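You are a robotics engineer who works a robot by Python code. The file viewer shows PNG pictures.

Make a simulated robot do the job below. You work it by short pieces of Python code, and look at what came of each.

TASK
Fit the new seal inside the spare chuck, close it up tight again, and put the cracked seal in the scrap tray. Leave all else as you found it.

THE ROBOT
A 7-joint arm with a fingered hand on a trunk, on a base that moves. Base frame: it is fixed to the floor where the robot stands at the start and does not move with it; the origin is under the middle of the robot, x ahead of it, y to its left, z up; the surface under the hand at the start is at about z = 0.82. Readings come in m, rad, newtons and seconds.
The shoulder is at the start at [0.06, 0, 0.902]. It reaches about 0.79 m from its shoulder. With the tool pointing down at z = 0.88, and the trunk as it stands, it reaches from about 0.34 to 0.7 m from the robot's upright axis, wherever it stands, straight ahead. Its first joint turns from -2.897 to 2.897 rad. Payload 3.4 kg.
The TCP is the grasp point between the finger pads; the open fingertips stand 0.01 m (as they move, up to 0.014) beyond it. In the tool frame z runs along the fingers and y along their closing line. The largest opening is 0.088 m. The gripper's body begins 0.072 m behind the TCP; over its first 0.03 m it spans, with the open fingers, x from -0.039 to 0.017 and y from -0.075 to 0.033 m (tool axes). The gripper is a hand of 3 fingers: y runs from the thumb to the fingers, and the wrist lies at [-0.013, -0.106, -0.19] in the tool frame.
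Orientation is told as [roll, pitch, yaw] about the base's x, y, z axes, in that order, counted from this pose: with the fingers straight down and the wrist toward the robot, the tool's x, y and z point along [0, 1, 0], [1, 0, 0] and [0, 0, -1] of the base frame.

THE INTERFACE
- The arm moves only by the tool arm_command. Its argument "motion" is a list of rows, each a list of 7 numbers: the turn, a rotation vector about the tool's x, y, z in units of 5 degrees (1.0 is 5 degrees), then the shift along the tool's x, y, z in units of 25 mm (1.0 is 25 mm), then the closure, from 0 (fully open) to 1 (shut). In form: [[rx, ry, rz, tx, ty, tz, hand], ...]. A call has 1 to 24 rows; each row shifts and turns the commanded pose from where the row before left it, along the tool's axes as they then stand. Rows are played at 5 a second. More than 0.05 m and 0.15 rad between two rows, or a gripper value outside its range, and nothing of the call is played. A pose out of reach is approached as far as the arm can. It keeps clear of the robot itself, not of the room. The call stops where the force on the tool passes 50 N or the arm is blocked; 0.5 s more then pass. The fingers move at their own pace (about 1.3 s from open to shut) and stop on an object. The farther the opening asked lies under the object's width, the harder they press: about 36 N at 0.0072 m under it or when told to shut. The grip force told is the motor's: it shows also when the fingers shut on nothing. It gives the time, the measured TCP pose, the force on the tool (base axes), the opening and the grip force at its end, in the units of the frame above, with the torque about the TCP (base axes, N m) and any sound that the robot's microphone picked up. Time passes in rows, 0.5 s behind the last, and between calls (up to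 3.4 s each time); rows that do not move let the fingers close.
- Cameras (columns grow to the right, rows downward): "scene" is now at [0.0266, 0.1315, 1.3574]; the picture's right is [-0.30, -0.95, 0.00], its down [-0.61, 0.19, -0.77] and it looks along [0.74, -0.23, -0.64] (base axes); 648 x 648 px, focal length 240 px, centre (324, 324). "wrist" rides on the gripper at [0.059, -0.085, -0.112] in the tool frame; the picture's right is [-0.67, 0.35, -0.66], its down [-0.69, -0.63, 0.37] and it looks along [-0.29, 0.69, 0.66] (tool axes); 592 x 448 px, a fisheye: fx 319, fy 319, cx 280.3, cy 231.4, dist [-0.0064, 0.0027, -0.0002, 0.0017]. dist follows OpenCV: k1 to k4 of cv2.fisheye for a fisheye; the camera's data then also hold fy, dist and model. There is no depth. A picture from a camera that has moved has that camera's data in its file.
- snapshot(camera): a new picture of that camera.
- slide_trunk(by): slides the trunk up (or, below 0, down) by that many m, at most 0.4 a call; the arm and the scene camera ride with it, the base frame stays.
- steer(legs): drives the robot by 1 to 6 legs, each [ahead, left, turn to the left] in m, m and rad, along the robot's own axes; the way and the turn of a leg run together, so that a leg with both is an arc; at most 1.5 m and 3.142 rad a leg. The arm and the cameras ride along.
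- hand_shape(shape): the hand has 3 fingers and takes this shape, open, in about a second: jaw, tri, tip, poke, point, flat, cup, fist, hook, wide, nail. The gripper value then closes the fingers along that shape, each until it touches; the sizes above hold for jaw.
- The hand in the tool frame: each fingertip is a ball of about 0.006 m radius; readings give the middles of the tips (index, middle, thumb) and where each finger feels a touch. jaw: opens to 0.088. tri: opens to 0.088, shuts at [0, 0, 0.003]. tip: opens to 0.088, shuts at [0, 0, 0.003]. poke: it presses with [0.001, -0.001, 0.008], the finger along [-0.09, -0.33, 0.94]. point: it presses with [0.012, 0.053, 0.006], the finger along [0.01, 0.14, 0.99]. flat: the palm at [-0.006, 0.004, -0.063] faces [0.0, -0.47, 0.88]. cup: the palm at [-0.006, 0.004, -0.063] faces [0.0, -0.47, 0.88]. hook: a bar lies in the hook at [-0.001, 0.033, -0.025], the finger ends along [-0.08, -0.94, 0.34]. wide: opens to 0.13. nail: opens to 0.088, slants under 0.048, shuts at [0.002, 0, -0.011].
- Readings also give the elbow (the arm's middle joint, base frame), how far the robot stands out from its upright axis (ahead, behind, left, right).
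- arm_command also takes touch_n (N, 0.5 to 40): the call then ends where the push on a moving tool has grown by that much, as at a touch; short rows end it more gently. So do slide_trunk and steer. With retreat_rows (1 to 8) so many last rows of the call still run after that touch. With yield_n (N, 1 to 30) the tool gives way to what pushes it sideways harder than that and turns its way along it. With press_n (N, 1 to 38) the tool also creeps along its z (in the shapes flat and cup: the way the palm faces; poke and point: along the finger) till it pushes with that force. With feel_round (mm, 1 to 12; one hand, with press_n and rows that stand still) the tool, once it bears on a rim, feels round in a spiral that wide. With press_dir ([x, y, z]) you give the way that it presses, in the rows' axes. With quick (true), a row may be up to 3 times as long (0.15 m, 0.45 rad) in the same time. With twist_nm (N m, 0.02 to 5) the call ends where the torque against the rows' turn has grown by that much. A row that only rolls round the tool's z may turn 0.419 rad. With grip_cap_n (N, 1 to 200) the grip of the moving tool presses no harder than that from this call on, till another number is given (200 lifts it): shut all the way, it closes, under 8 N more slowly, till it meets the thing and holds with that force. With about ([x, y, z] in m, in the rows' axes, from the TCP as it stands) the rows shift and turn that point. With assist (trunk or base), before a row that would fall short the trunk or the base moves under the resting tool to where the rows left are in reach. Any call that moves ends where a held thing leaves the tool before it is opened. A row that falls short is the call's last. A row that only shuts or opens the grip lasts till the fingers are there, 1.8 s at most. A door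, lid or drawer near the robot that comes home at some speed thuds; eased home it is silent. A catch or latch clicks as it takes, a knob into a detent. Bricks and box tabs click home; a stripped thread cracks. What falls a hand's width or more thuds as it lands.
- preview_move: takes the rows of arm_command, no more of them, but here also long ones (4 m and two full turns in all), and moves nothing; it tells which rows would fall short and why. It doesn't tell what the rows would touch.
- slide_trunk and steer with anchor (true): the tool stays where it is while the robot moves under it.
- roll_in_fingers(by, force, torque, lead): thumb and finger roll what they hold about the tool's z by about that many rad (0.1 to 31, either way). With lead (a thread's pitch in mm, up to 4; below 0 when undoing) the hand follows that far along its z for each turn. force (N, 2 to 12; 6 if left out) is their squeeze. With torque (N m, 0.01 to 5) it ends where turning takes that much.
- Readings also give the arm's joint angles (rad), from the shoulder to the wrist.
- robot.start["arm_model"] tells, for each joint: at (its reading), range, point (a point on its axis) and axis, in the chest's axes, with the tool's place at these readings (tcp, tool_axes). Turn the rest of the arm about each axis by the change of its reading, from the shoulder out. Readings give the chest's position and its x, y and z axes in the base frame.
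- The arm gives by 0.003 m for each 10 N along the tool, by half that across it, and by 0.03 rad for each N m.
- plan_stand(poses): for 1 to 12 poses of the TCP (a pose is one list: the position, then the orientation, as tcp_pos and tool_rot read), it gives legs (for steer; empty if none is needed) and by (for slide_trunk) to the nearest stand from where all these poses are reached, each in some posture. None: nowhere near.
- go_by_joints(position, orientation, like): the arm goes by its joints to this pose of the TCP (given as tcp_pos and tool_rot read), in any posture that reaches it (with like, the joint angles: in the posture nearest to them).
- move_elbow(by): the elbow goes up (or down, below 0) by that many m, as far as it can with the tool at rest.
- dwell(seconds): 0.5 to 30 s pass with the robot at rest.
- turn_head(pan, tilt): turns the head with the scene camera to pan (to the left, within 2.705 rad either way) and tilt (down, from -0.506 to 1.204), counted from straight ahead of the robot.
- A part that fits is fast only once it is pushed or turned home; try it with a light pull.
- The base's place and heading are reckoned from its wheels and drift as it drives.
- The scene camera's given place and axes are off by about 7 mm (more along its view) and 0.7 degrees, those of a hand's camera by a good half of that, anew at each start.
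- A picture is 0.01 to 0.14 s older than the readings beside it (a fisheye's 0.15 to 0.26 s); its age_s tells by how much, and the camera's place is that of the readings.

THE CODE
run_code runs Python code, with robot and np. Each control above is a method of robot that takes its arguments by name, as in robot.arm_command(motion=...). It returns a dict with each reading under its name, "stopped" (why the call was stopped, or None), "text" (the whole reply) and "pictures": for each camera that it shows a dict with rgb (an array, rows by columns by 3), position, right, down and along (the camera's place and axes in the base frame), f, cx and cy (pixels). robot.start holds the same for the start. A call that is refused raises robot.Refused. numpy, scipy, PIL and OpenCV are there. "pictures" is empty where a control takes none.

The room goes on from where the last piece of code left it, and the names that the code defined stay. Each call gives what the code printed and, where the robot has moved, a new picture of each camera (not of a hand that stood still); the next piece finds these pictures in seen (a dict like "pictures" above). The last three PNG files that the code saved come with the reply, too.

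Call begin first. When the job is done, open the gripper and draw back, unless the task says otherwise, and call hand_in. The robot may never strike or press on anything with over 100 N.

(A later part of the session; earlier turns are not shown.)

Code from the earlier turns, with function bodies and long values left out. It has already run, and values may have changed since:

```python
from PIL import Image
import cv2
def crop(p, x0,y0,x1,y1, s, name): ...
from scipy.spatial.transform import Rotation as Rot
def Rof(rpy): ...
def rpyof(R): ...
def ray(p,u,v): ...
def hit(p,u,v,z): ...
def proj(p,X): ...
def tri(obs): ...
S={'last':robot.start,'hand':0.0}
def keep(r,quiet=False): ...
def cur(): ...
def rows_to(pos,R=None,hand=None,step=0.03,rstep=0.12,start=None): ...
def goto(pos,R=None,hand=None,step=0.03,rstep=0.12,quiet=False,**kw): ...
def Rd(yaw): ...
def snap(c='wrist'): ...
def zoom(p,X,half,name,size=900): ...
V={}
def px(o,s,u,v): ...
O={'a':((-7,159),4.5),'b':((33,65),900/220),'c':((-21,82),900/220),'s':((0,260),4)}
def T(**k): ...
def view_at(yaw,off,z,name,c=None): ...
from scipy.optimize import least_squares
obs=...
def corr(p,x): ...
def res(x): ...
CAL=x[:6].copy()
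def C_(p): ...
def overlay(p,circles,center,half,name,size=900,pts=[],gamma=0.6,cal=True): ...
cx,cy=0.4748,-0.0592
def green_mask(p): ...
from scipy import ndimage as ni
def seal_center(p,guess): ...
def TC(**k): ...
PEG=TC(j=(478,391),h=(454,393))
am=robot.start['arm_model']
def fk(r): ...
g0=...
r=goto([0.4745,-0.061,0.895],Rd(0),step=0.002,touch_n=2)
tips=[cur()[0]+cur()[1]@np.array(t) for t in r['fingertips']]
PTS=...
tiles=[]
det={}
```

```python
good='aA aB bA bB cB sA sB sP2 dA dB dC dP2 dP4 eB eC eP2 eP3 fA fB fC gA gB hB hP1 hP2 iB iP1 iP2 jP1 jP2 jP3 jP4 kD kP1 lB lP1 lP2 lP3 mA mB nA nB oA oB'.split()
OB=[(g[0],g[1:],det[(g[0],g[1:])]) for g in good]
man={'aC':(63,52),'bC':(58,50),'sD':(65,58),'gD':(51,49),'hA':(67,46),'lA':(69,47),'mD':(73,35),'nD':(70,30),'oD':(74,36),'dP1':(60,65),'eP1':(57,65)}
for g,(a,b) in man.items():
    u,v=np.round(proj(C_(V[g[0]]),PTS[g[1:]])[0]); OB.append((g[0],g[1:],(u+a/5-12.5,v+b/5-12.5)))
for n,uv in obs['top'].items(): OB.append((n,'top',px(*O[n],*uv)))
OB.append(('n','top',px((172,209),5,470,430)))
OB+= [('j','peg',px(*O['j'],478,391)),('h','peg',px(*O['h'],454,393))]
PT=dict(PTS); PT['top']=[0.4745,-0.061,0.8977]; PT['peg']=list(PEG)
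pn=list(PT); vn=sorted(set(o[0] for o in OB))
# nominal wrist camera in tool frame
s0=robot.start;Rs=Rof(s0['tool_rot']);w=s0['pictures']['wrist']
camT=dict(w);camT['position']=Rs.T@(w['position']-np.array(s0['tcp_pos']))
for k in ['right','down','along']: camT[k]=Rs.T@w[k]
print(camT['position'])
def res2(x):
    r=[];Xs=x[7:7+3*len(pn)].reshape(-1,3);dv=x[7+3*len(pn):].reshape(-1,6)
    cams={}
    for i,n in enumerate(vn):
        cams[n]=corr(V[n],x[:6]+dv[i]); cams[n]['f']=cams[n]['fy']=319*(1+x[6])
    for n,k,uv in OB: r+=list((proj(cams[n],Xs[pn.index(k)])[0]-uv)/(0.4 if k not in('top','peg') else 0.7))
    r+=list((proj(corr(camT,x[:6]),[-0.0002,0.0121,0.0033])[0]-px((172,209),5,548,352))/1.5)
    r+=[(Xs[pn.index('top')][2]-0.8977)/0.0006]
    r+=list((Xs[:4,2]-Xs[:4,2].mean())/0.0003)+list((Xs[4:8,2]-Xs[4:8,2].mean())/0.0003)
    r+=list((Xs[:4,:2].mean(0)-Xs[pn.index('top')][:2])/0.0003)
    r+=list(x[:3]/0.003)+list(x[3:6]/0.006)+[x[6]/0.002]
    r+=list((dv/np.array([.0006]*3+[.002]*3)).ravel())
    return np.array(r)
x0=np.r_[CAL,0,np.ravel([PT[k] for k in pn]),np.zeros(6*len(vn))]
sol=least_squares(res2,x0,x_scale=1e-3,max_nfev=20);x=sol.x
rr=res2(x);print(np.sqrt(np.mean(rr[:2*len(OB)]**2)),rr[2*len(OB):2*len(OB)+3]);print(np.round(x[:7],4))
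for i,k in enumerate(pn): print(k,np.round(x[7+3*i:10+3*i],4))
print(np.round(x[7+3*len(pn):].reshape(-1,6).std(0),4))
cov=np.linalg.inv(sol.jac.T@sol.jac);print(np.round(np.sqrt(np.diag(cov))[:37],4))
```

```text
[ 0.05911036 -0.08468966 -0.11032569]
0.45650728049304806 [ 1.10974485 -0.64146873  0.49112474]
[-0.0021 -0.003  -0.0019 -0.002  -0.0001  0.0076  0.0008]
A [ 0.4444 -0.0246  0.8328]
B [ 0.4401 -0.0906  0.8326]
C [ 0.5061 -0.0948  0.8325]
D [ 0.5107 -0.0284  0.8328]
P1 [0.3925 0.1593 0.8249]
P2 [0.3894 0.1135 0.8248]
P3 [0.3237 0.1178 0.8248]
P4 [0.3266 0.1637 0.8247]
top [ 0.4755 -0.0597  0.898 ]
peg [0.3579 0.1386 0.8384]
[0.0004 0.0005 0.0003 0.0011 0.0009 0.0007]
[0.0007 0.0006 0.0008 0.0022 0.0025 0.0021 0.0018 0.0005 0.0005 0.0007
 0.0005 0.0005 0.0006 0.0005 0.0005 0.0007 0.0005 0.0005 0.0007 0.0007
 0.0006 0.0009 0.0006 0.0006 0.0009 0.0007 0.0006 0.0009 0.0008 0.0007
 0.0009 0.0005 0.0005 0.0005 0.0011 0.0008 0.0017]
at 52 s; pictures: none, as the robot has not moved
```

```python
CAL=x[:6].copy(); AX=np.array([0.4753,-0.0597]); PEG=np.array([0.3579,0.1386,0.8384])
cx,cy=AX
overlay(V['c'],[(cx,cy,0.898,0.0165),(cx,cy,0.882,0.0165),(cx,cy,0.882,0.0285),(cx,cy,0.887,0.027),(cx,cy,0.853,0.0285)],[cx,cy,0.88],70,'b.png')
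def tipsinfo(r):
    p,R=cur(); t=[np.round(p+R@np.array(a),4).tolist() for a in r['fingertips']]; print('tips tool',r['fingertips'],'base',t); return np.array(t)
def hold(h=None,n=3,quiet=False,**kw):
    if h is not None: S['hand']=h
    return keep(robot.arm_command(motion=[[0]*6+[S['hand']]]*n,**kw),quiet)
goto([*AX,0.925],Rd(0),hand=0.42,quiet=True);hold(quiet=True)
r=goto([*AX,0.8968],Rd(0),step=0.004,touch_n=3);tipsinfo(r)
r=hold(1.0,n=10,grip_cap_n=8);t=tipsinfo(r)
V['p']=snap()
overlay(V['p'],[(cx,cy,0.898,0.0165)],[cx,cy,0.89],90,'a.png',pts=t);
```

```text
b.png origin 30 111 scale 6.428571428571429
{'stopped': None, 'tcp_pos': [0.4759, -0.0597, 0.8959], 'tool_rot': [0.003, -0.003, -0.005], 'ft_force': [-0.9, 0.2, 0.1], 'ft_torque': [0.02, 0.0, 0.05], 'finger_gap': 0.0498, 'gripper_force': 0.0}
   > joints allow a turn about the tool's z of: [2.618, -2.094]
tips tool [[-0.0002, 0.0323, 0.0032], [-0.0073, -0.0036, -0.04], [-0.0002, -0.0317, 0.0021]] base [[0.5082, -0.0601, 0.8928], [0.4721, -0.0671, 0.9359], [0.4442, -0.0597, 0.8937]]
{'stopped': None, 'tcp_pos': [0.4761, -0.0596, 0.8961], 'tool_rot': [0.001, -0.003, -0.003], 'ft_force': [1.3, 0.3, 0.4], 'ft_torque': [-0.02, 0.01, 0.02], 'finger_gap': 0.0288, 'gripper_force': 5.4}
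   > mean force: [0.32, 0.19, 0.21]
   > touch: [[0.0011, 0.0168, 0.004], -, [0.0006, -0.0179, 0.0016]]
   > joints allow a turn about the tool's z of: [2.618, -2.094]
tips tool [[0.0002, 0.0213, 0.0047], [-0.0067, -0.001, -0.0471], [0.0002, -0.0229, 0.0022]] base [[0.4974, -0.0595, 0.8915], [0.4749, -0.0663, 0.9432], [0.4532, -0.0593, 0.8938]]
a.png origin 176 208 scale 5.0
at 59 s; pictures: scene, wrist, b.png, a.png
```

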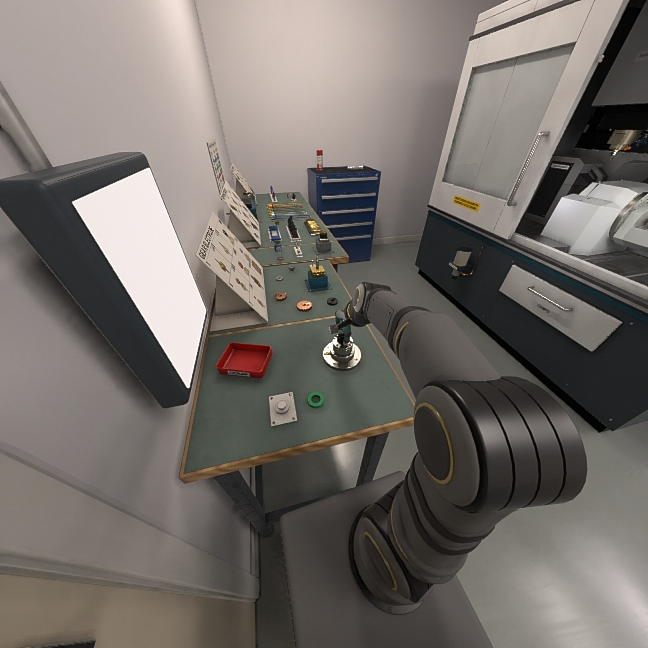

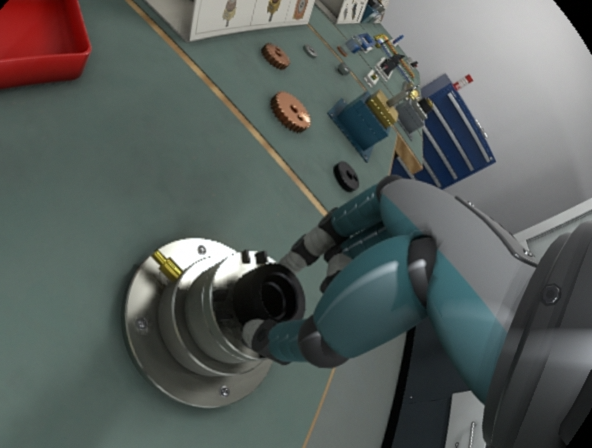

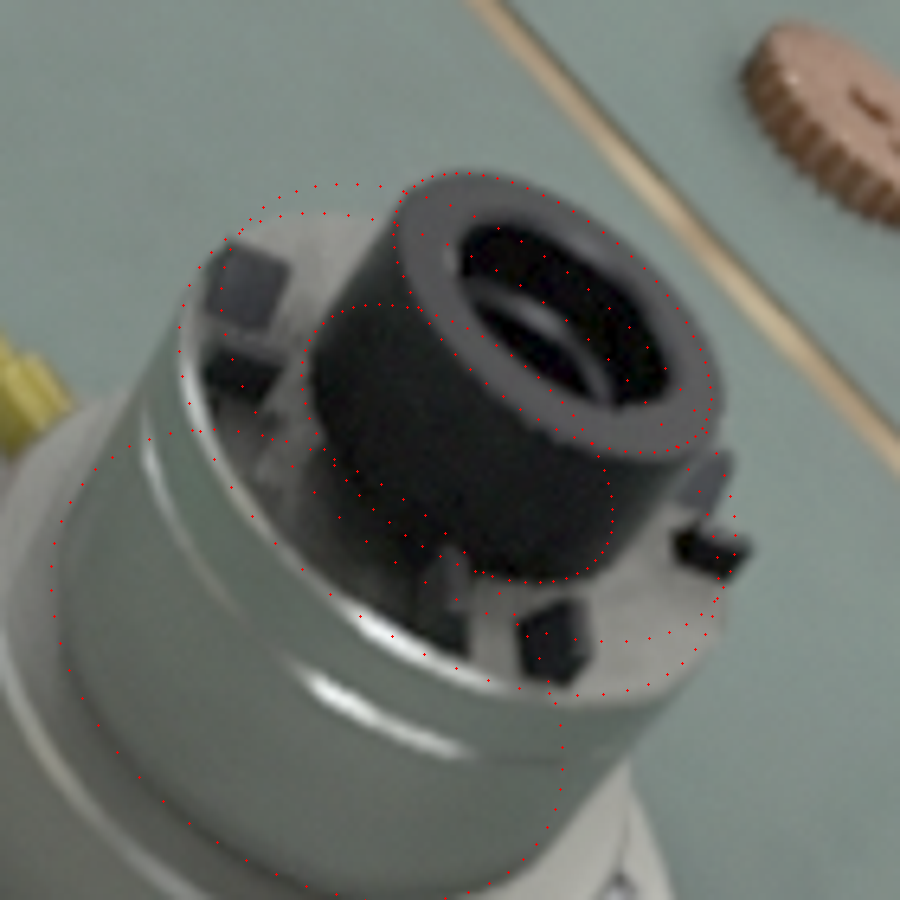

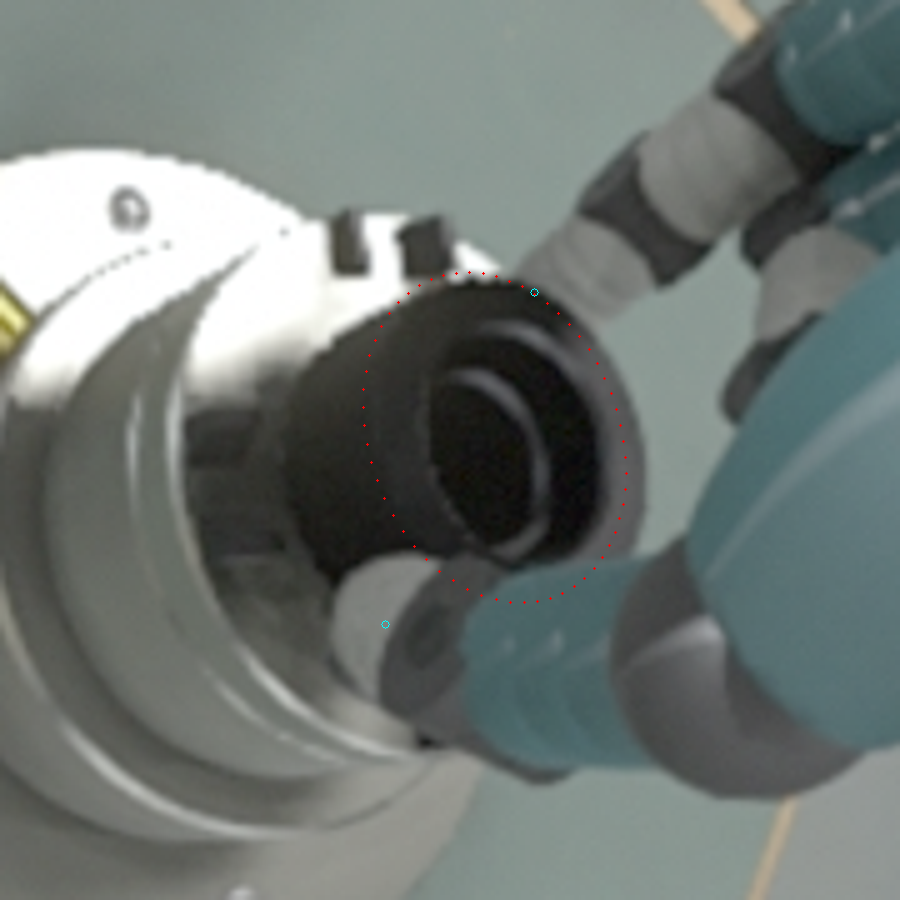

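```python
r=hold(1.0,n=4,grip_cap_n=25);t=tipsinfo(r)
for i in range(3):
    r=keep(robot.arm_command(motion=[[0,0,-0.6,0,0,0,1.0]]*3+[[0]*6+[1.0]]*2,twist_nm=0.8));t=tipsinfo(r)
    if r['stopped']: break
V['q']=snap()
overlay(V['q'],[(cx,cy,0.898,0.0165)],[cx,cy,0.89],90,'a.png',pts=list(t)+[[0.4600,-0.0787,0.886],[0.4624,-0.038,0.886]]);
```

```text
{'stopped': None, 'tcp_pos': [0.4763, -0.0599, 0.896], 'tool_rot': [0.001, -0.003, -0.003], 'ft_force': [-0.6, -0.1, 0.1], 'ft_torque': [0.01, -0.04, 0.01], 'finger_gap': 0.0274, 'gripper_force': 14.0}
   > mean force: [0.29, 0.28, 0.27]
   > touch: [[0.001, 0.0169, 0.003], -, [-0.0002, -0.017, 0.0019]]
   > joints allow a turn about the tool's z of: [2.618, -2.094]
tips tool [[0.0018, 0.0201, 0.0027], [-0.0067, -0.001, -0.0501], [-0.0006, -0.0216, 0.0015]] base [[0.4964, -0.0582, 0.8934], [0.4751, -0.0666, 0.9461], [0.4547, -0.0604, 0.8944]]
{'stopped': None, 'tcp_pos': [0.4763, -0.0594, 0.8956], 'tool_rot': [-0.005, -0.005, 0.157], 'ft_force': [1.2, 2.1, 3.0], 'ft_torque': [0.03, 0.02, 0.06], 'finger_gap': 0.0241, 'gripper_force': 25.6}
   > mean force: [0.13, 2.03, 2.25]
   > touch: [[0.0002, 0.0158, 0.0029], -, [-0.0008, -0.0181, 0.0026]]
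   > joints allow a turn about the tool's z of: [0.175, -1.92]
tips tool [[0.0005, 0.0182, 0.0029], [-0.0069, -0.0013, -0.0489], [-0.0001, -0.0212, 0.0024]] base [[0.4942, -0.0561, 0.8928], [0.4758, -0.0662, 0.9445], [0.4554, -0.0628, 0.8931]]
{'stopped': None, 'tcp_pos': [0.4763, -0.0595, 0.8955], 'tool_rot': [-0.007, -0.004, 0.314], 'ft_force': [-0.1, 0.6, 3.5], 'ft_torque': [0.0, 0.01, 0.0], 'finger_gap': 0.0237, 'gripper_force': 25.1}
   > mean force: [0.85, 0.79, 2.97]
   > touch: [[-0.001, 0.0161, 0.0034], -, [0.0017, -0.0178, 0.0022]]
   > joints allow a turn about the tool's z of: [2.967, -1.745]
tips tool [[-0.0012, 0.0194, 0.0033], [-0.0069, -0.0013, -0.0489], [0.0029, -0.0207, 0.0015]] base [[0.4951, -0.0547, 0.8923], [0.4769, -0.0662, 0.9444], [0.4557, -0.0631, 0.8939]]
{'stopped': None, 'tcp_pos': [0.4761, -0.0593, 0.8958], 'tool_rot': [-0.002, 0.004, 0.47], 'ft_force': [0.5, 1.0, 1.5], 'ft_torque': [-0.03, -0.07, -0.09], 'finger_gap': 0.0236, 'gripper_force': 24.9}
   > mean force: [0.78, 0.93, 1.03]
   > touch: [[-0.0016, 0.0165, 0.0032], -, [0.0019, -0.0186, 0.002]]
   > joints allow a turn about the tool's z of: [2.967, -1.745]
tips tool [[-0.0012, 0.0194, 0.0033], [-0.0069, -0.0013, -0.0489], [0.0029, -0.0207, 0.0015]] base [[0.4939, -0.0516, 0.8924], [0.4782, -0.0659, 0.9447], [0.4563, -0.0661, 0.8944]]
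a.png origin 175 211 scale 5.0
at 64 s; pictures: scene, wrist, a.png
```

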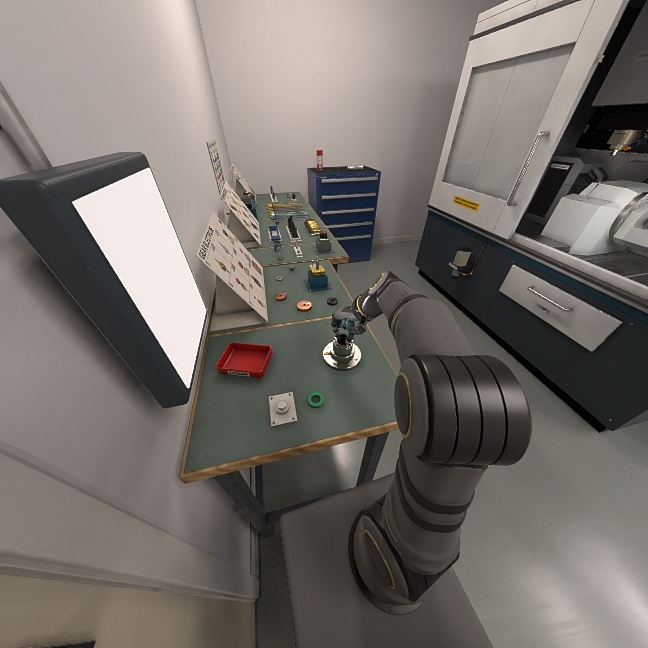

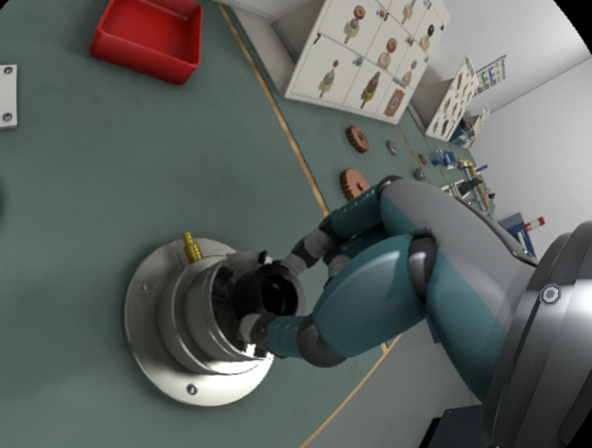

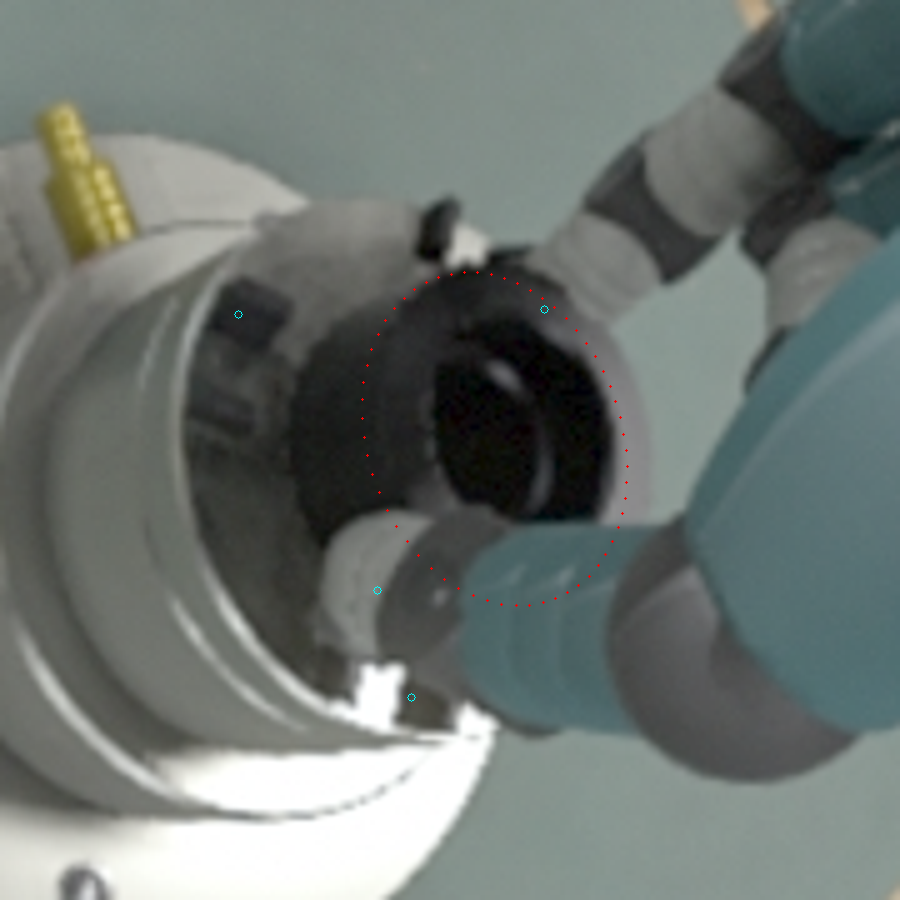

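```python
hold(0.45,n=3,quiet=True)
goto([0.4753,-0.0603,0.897],Rd(0),quiet=True)
hold(n=2)
V['r0']=snap()
r=keep(robot.roll_in_fingers(by=-3.14,force=10,lead=-1.5));tipsinfo(r)
V['r1']=snap()
a=[overlay(V[k],[(cx,cy,0.898,0.0165),(cx,cy,0.882,0.0165),(cx,cy,0.882,0.0285)],[cx,cy,0.89],70,None,size=700) for k in ['r0','r1']]
Image.fromarray(np.concatenate(a,1)).save('a.png')
```

```text
{'stopped': None, 'tcp_pos': [0.4762, -0.0601, 0.8995], 'tool_rot': [-0.002, -0.002, 0.0], 'ft_force': [-0.3, -0.1, 0.2], 'ft_torque': [0.01, -0.01, 0.01], 'finger_gap': 0.0497, 'gripper_force': 0.1}
   > mean force: [-0.03, 0.02, -0.55]
   > joints allow a turn about the tool's z of: [2.618, -2.094]
{'stopped': None, 'tcp_pos': [0.4755, -0.0608, 0.8985], 'tool_rot': [-0.008, -0.009, 0.0], 'ft_force': [0.1, 0.8, -0.4], 'ft_torque': [0.02, 0.01, -0.01], 'finger_gap': 0.039, 'gripper_force': 0.1}
   > mean force: [0.16, 0.1, 0.18]
   > fingers rolled: -3.142
   > strokes: 3
tips tool [[-0.0009, 0.0261, 0.0037], [-0.0066, -0.0026, -0.0387], [0.0003, -0.0269, 0.0029]] base [[0.5016, -0.0617, 0.895], [0.4726, -0.0671, 0.9372], [0.4486, -0.0605, 0.8954]]
at 90 s; pictures: scene, wrist, a.png
```

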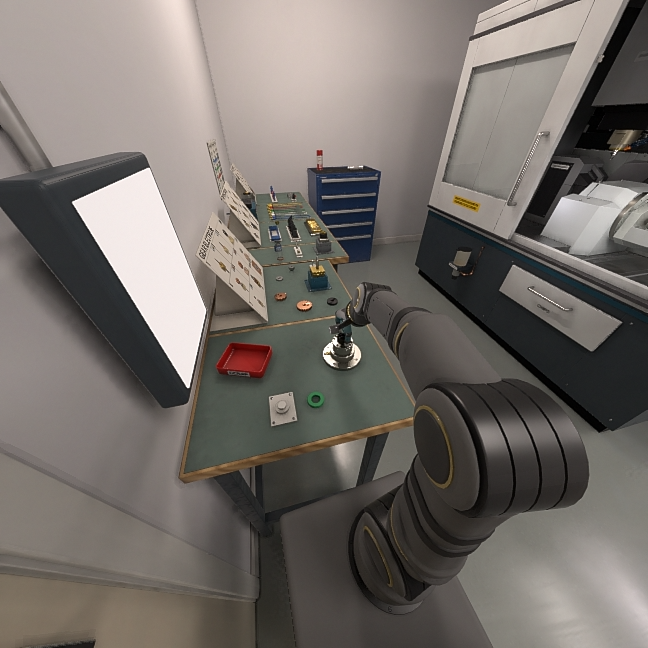

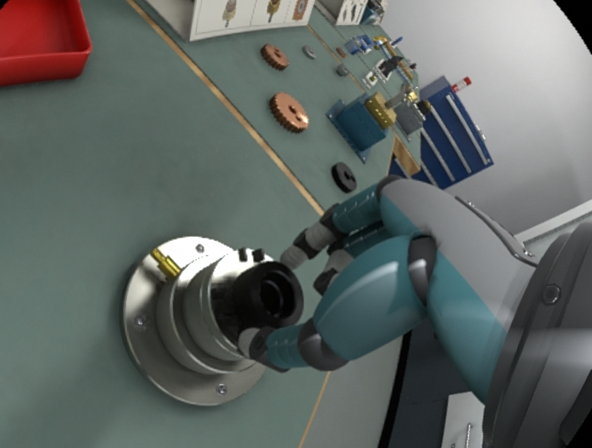

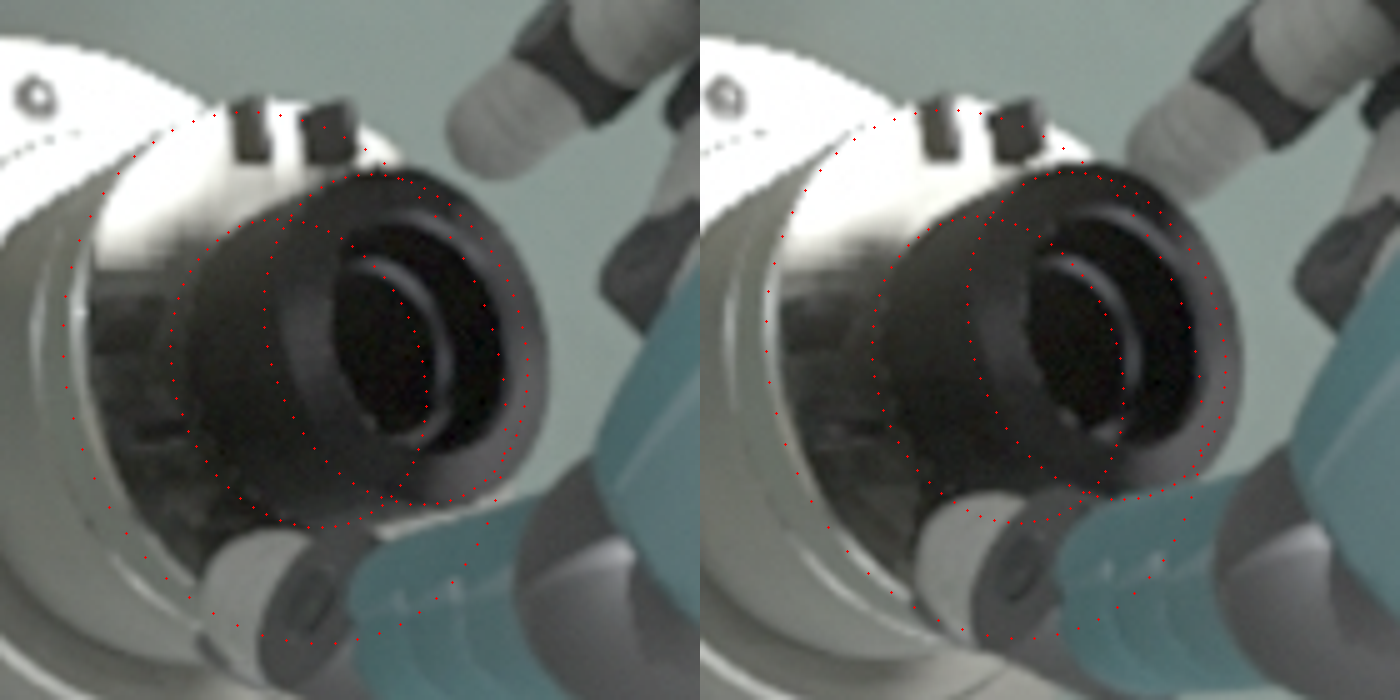

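```python
S['hand']=0.53
keep(robot.arm_command(motion=[[0,0,0,0,0,0.08,0.53],[0]*6+[0.53]]))
r=keep(robot.roll_in_fingers(by=-6.28,force=10,lead=-1.5));tipsinfo(r)
V['r2']=snap()
a=[overlay(V[k],[(cx,cy,0.898,0.0165),(cx,cy,0.882,0.0165),(cx,cy,0.882,0.0285)],[cx,cy,0.89],70,None,size=700) for k in ['r1','r2']]
Image.fromarray(np.concatenate(a,1)).save('a.png')
```

```text
{'stopped': None, 'tcp_pos': [0.4756, -0.0602, 0.8981], 'tool_rot': [-0.008, -0.009, -0.002], 'ft_force': [-0.2, -0.4, -0.2], 'ft_torque': [0.03, 0.03, -0.02], 'finger_gap': 0.039, 'gripper_force': 0.0}
   > joints allow a turn about the tool's z of: [0.0, -2.094]
{'stopped': None, 'tcp_pos': [0.4767, -0.0608, 0.9012], 'tool_rot': [-0.018, -0.008, 1.031], 'ft_force': [0.3, -0.1, 0.7], 'ft_torque': [-0.01, 0.01, 0.0], 'finger_gap': 0.0382, 'gripper_force': 0.0}
   > mean force: [-0.42, 0.11, -0.54]
   > fingers rolled: -6.283
   > strokes: 7
tips tool [[-0.0004, 0.0258, 0.0043], [-0.0077, -0.0033, -0.0389], [0.0007, -0.0262, 0.0033]] base [[0.4904, -0.0389, 0.8971], [0.4808, -0.0675, 0.9402], [0.4627, -0.0829, 0.8977]]
at 149 s; pictures: scene, wrist, a.png
```

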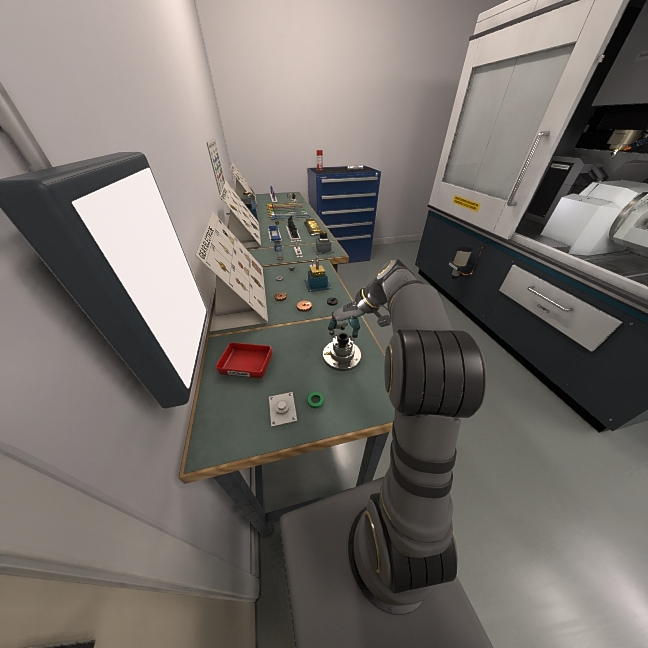

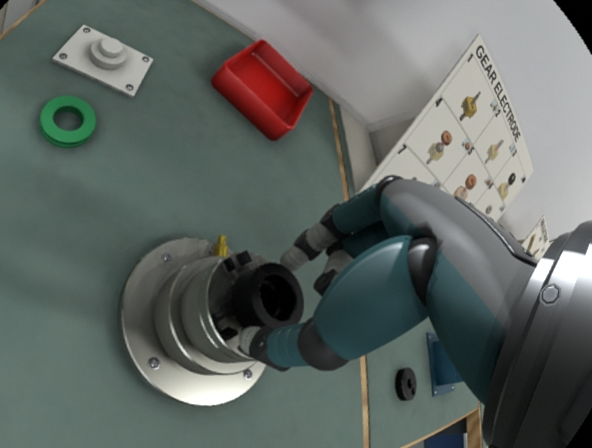

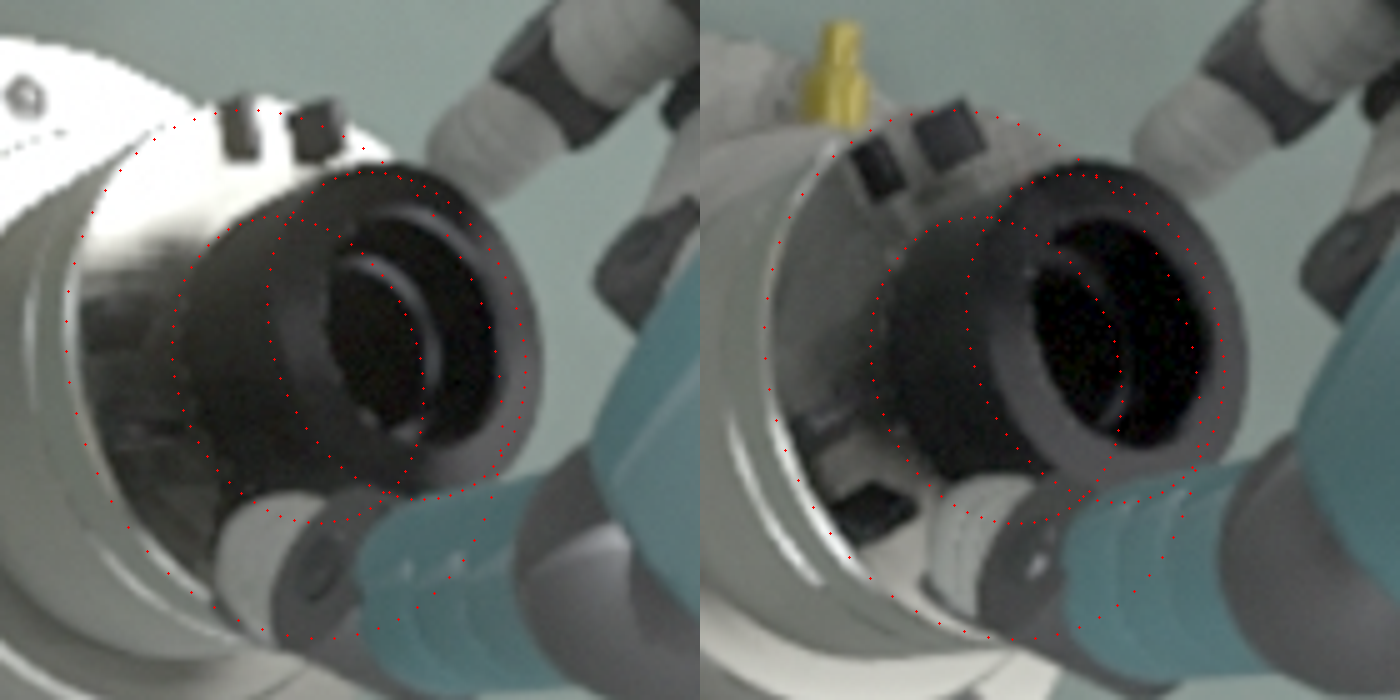

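```python
S['cmd']=None
def sync(): S['cmd']=cur()
def apply_rows(rows):
    p,R=S['cmd']; p=p.copy();R=R.copy()
    for r in rows:
        p=p+R@(np.array(r[3:6])*0.025); R=R@Rot.from_rotvec(np.array(r[:3])*np.radians(5)).as_matrix()
    return p,R
def line(r):
    mf=r.get('mean force')
    print('pos',np.round(r['tcp_pos'],4).tolist(),'rot',r['tool_rot'],'F',mf if mf is not None else r['ft_force'],'(mean)' if mf is not None else '','T',r['ft_torque'],'gap',r['finger_gap'],'grip',r['gripper_force'],('STOP '+r['stopped']) if r['stopped'] else '')
    for l in r['text'].split('\n'):
        if not any(l.startswith(k) for k in ['time','tcp_pos','tool_rot','ft_force','ft_torque','finger_gap','gripper_force','shape','fingertips','joint angles','elbow','trunk travel','robot x','stands out','chest','head pan','mean force','joints allow','touch','stopped in']): print('   >',l)
def play(rows,k=0.3,quiet=False,**kw):
    if S['cmd'] is None: sync()
    pred=apply_rows(rows)
    r=robot.arm_command(motion=[[float(v) for v in q] for q in rows],**kw); S['last']=r; S['hand']=rows[-1][6]
    if r['stopped'] or 'out of reach' in r['text'] or 'press_n' in kw or 'yield_n' in kw: sync()
    else:
        m=cur(); S['cmd']=(pred[0]+k*(m[0]-pred[0]), pred[1]@Rot.from_rotvec(k*Rot.from_matrix(pred[1].T@m[1]).as_rotvec()).as_matrix())
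    if not quiet or r['stopped'] or 'sound' in r['text'] or 'out of reach' in r['text']: line(r)
    return r
def mv(pos,R=None,hand=None,step=0.03,rstep=0.12,still=0,k=0.3,quiet=False,**kw):
    if S['cmd'] is None: sync()
    if hand is None: hand=S['hand']
    rows=rows_to(pos,R,hand,step,rstep,start=S['cmd'])+[[0]*6+[hand]]*still
    while rows:
        r=play(rows[:24],k=k,quiet=quiet or len(rows)>24,**kw); rows=rows[24:]
        if r['stopped'] or 'out of reach' in r['text']: break
    return r
def grip(h,n=4,k=0,quiet=False,**kw): return play([[0]*6+[h]]*n,k=k,quiet=quiet,**kw)
sync()
AXG=np.array([0.4753,-0.0603])
zn=0.8985; turned=0.47+3.14+6.28
def undo_stroke(y0=-0.8,y1=0.8,pitch=0.0015):
    global zn,turned
    grip(0.47,2,quiet=True)
    mv([*AXG,zn],Rd(y0),still=1,quiet=True)
    grip(1.0,6,grip_cap_n=12,quiet=True)
    zn+=pitch*(y1-y0)/6.283; turned+=y1-y0
    mv([*AXG,zn],Rd(y1),rstep=0.14,still=3,k=0,twist_nm=0.6)
    r=mv([*AXG,zn+0.002],Rd(y1),still=4,k=0)
    V['u']=snap()
    return r
r=undo_stroke()
overlay(V['u'],[(cx,cy,0.898,0.0165),(cx,cy,0.882,0.0165),(cx,cy,0.882,0.0285)],[cx,cy,0.89],70,'a.png');
```

```text
pos [0.474, -0.0584, 0.8984] rot [0.002, -0.002, 0.798] F [-3.8, -0.85, -0.34] (mean) T [0.01, 0.01, -0.07] gap 0.0301 grip 12.2 
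pos [0.4744, -0.0583, 0.8988] rot [0.002, -0.002, 0.799] F [-4.78, 0.03, -2.21] (mean) T [-0.01, 0.04, -0.05] gap 0.0297 grip 12.1 
a.png origin 198 230 scale 6.428571428571429
at 160 s; pictures: scene, wrist, a.png
```

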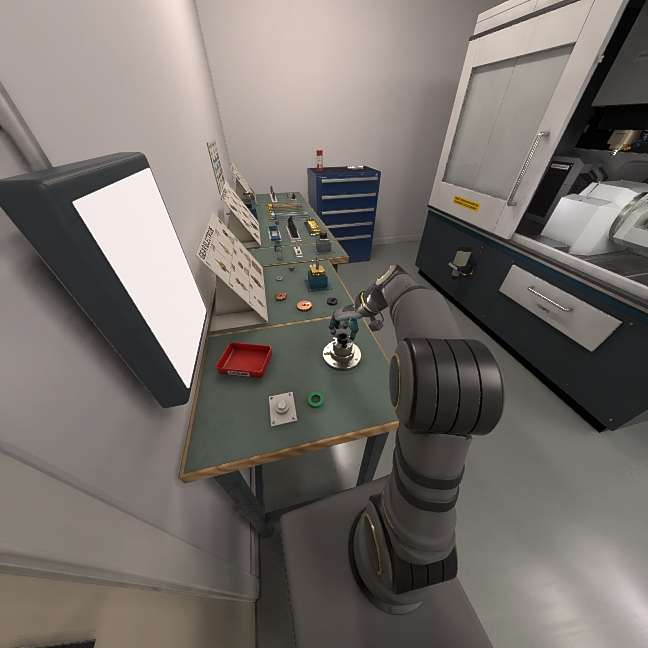

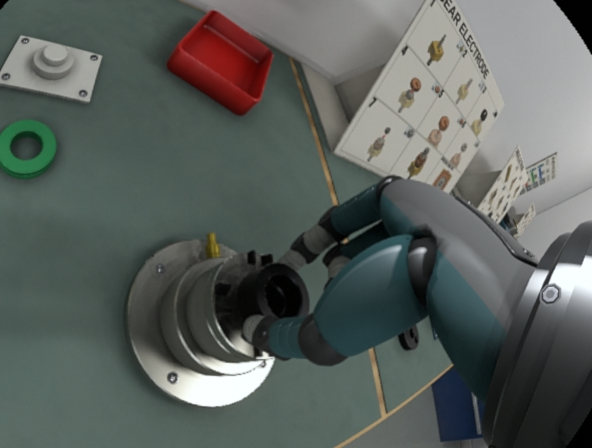

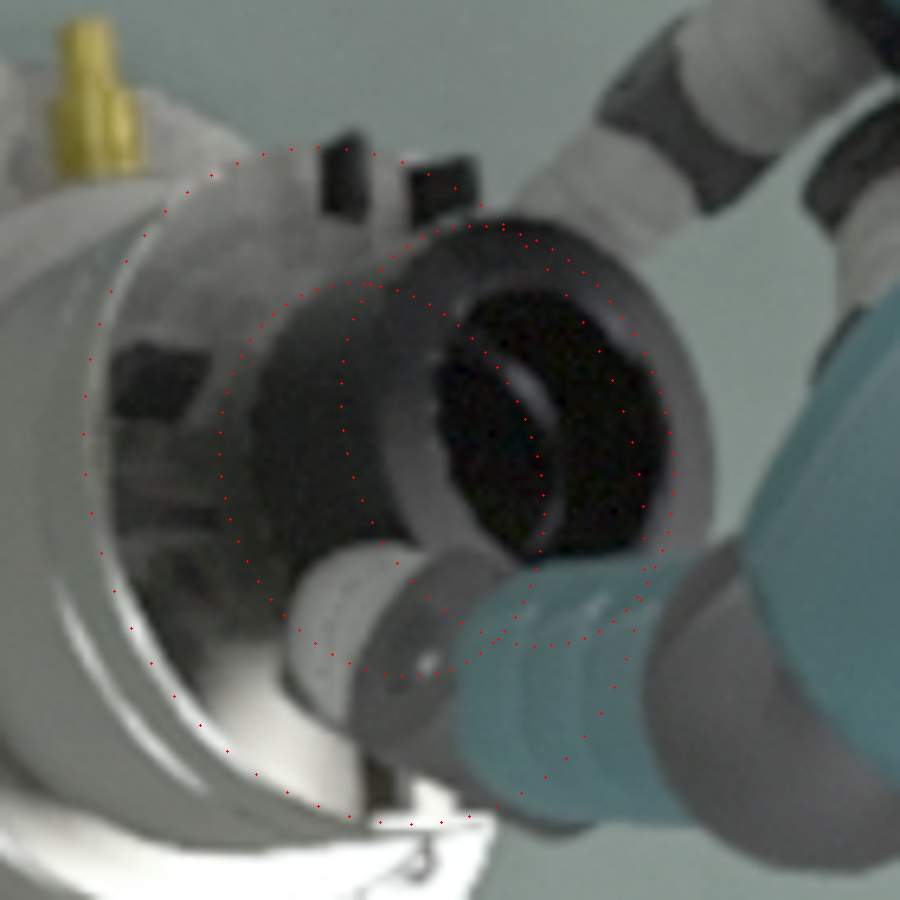

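```python
def ortho(p,c,z,half=0.04,n=300,gamma=0.6):
    g=np.linspace(half,-half,n); X,Y=np.meshgrid(g,g,indexing='ij')
    uv=proj(C_(p),np.c_[c[0]+X.ravel(),c[1]+Y.ravel(),np.full(n*n,z)]).astype(np.float32)
    im=(255*(p['rgb']/255.)**gamma).astype(np.uint8)
    return cv2.remap(im,uv[:,0].reshape(n,n),uv[:,1].reshape(n,n),cv2.INTER_CUBIC)
ts=[]
for k in ['a','p','q','r1','r2','u']:
    t=ortho(V[k],AX,0.884,n=400); cv2.putText(t,k,(5,20),0,0.7,(255,255,0),2); cv2.drawMarker(t,(200,200),(255,0,0)); ts.append(t)
Image.fromarray(np.concatenate([np.concatenate(ts[:3],1),np.concatenate(ts[3:],1)],0)).save('a.png')
```

```text
at 160 s; pictures: a.png
```

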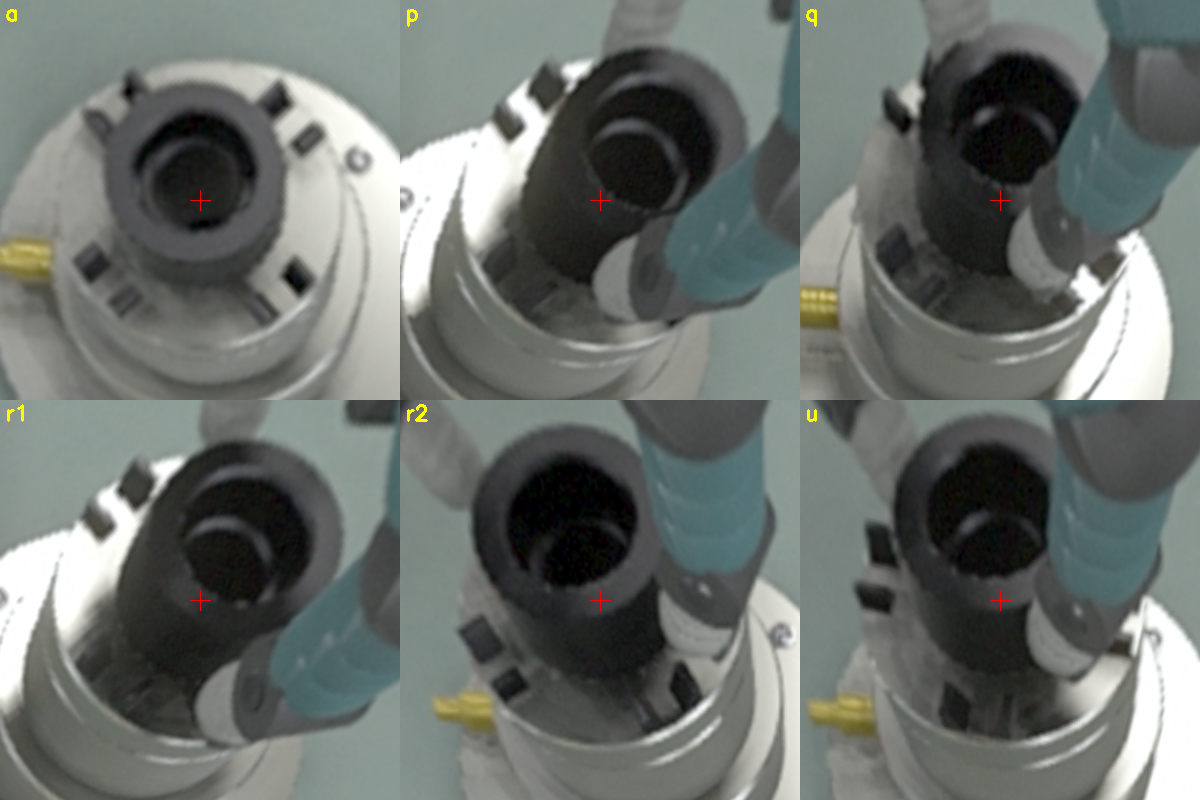

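```python
zn=0.9005; AXG=np.array([0.4750,-0.0600])
def undo_stroke(y0=-0.8,y1=0.8,pitch=0.002):
    global zn,turned
    grip(0.47,3,quiet=True)
    mv([*AXG,zn+0.002],Rd(y0),still=0,quiet=True)
    mv([*AXG,zn],Rd(y0),still=1,quiet=True)
    grip(1.0,6,grip_cap_n=12,quiet=True)
    zn+=pitch*(y1-y0)/6.283; turned+=y1-y0
    mv([*AXG,zn],Rd(y1),rstep=0.14,still=3,k=0,twist_nm=0.6)
    r=mv([*AXG,zn+0.003],Rd(y1),still=4,k=0)
    V['u']=snap()
    return r
ts=[]
for i in range(3):
    r=undo_stroke(); print(turned,zn)
    ts.append(overlay(V['u'],[(cx,cy,0.898,0.0165),(cx,cy,0.882,0.0285)],[cx,cy,0.89],70,None,size=500))
    if r['mean force'][2]>-1.3: break
Image.fromarray(np.concatenate(ts,1)).save('a.png')
```

```text
pos [0.4744, -0.06, 0.8992] rot [0.003, 0.005, 0.794] F [-0.22, -1.42, 0.84] (mean) T [-0.01, 0.01, -0.04] gap 0.0299 grip 12.2 
pos [0.4741, -0.0603, 0.9009] rot [0.003, 0.007, 0.794] F [0.18, -1.46, -4.49] (mean) T [-0.01, -0.03, -0.05] gap 0.0295 grip 12.1 
13.09 0.9010093108387712
pos [0.4742, -0.0599, 0.8997] rot [-0.003, 0.0, 0.799] F [-1.82, -2.09, -2.56] (mean) T [0.03, 0.01, -0.06] gap 0.0301 grip 12.0 
pos [0.4756, -0.0599, 0.9019] rot [0.0, 0.004, 0.796] F [-0.96, -1.12, -6.4] (mean) T [0.0, -0.01, -0.05] gap 0.0301 grip 11.9 
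14.69 0.9015186216775425
pos [0.4768, -0.0595, 0.9001] rot [-0.002, 0.001, 0.802] F [-0.2, -4.27, -0.03] (mean) T [-0.03, 0.0, -0.02] gap 0.0297 grip 12.4 
pos [0.4767, -0.0588, 0.9023] rot [-0.002, 0.002, 0.802] F [0.77, -3.87, -4.4] (mean) T [0.03, -0.03, -0.02] gap 0.0293 grip 12.4 
16.29 0.9020279325163137
at 199 s; pictures: scene, wrist, a.png
```

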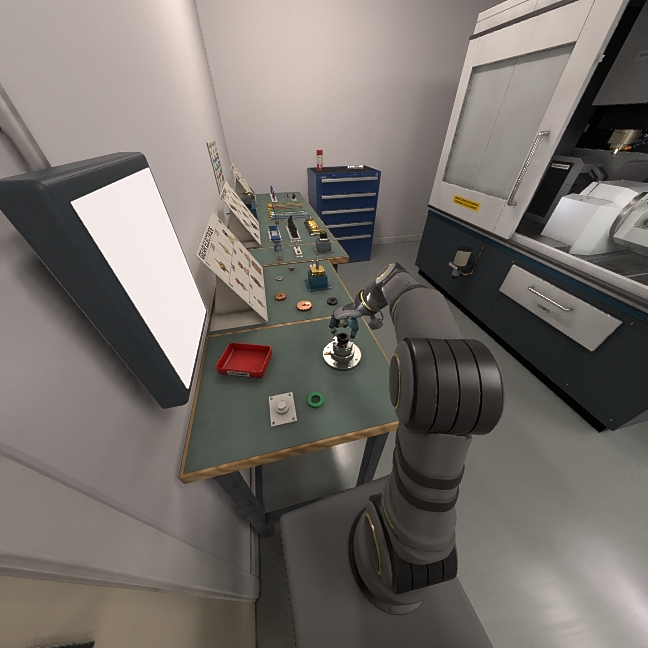

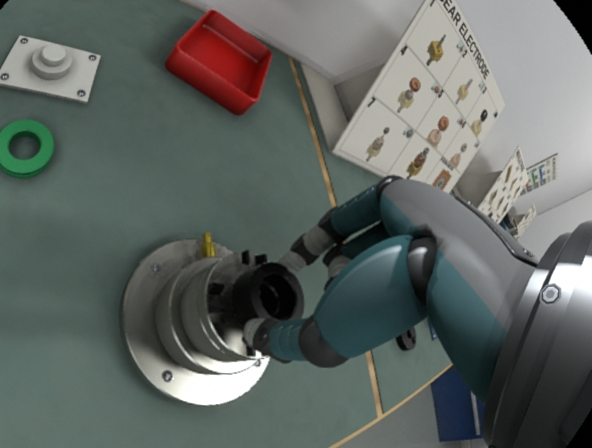

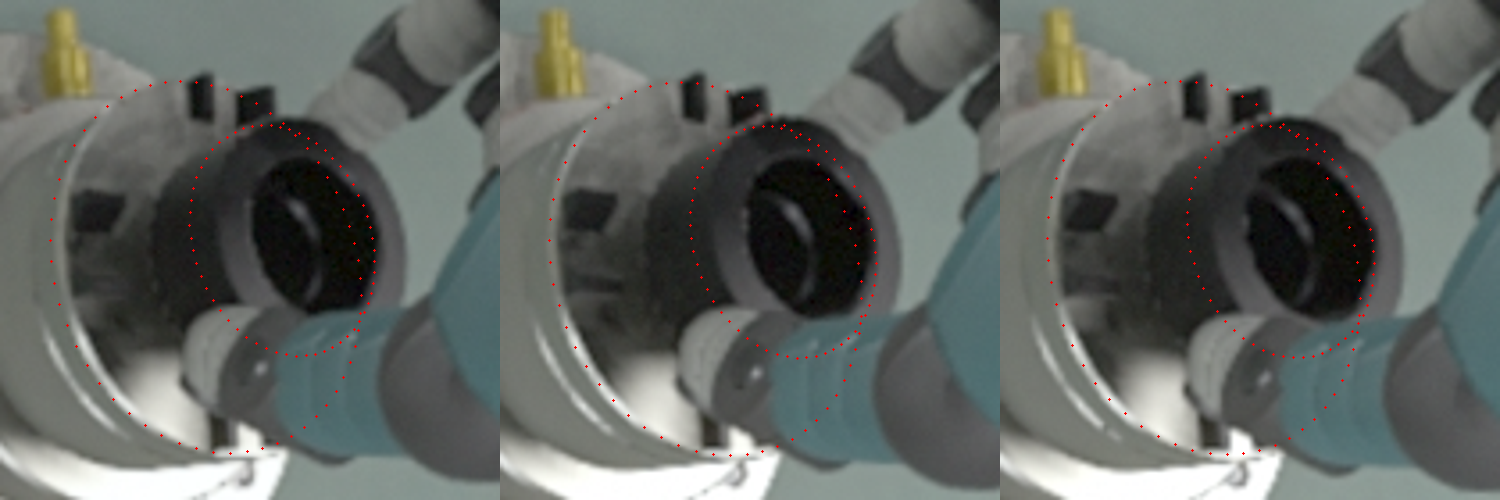

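```python
ts=[]
for i in range(3):
    r=undo_stroke(); print(turned,zn)
    ts.append(overlay(V['u'],[(cx,cy,0.898,0.0165),(cx,cy,0.882,0.0285)],[cx,cy,0.89],70,None,size=500))
    if r['mean force'][2]>-1.3: break
Image.fromarray(np.concatenate(ts,1)).save('a.png')
```

```text
pos [0.4764, -0.0591, 0.9024] rot [-0.004, 0.001, 0.796] F [-2.18, -1.24, -1.26] (mean) T [-0.03, 0.0, -0.06] gap 0.0293 grip 12.1 
pos [0.4769, -0.0597, 0.9031] rot [-0.002, 0.003, 0.796] F [-1.96, 1.26, -5.81] (mean) T [0.05, -0.02, -0.06] gap 0.029 grip 12.1 
17.89 0.902537243355085
pos [0.4753, -0.0615, 0.9021] rot [-0.004, 0.0, 0.801] F [0.33, -4.06, 0.52] (mean) T [-0.03, 0.01, -0.06] gap 0.0298 grip 12.3 
pos [0.4746, -0.0612, 0.9034] rot [-0.002, 0.0, 0.801] F [0.85, -3.57, -2.69] (mean) T [0.01, 0.0, -0.03] gap 0.0289 grip 12.3 
19.490000000000002 0.9030465541938563
pos [0.4744, -0.061, 0.9025] rot [-0.004, -0.002, 0.798] F [-0.75, -2.21, -0.18] (mean) T [0.0, 0.02, -0.03] gap 0.0304 grip 12.3 
pos [0.4749, -0.0608, 0.9054] rot [-0.004, -0.002, 0.798] F [0.25, 0.04, -0.66] (mean) T [0.01, 0.02, 0.0] gap 0.0303 grip 11.6 
21.090000000000003 0.9035558650326275
at 239 s; pictures: scene, wrist, a.png
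```

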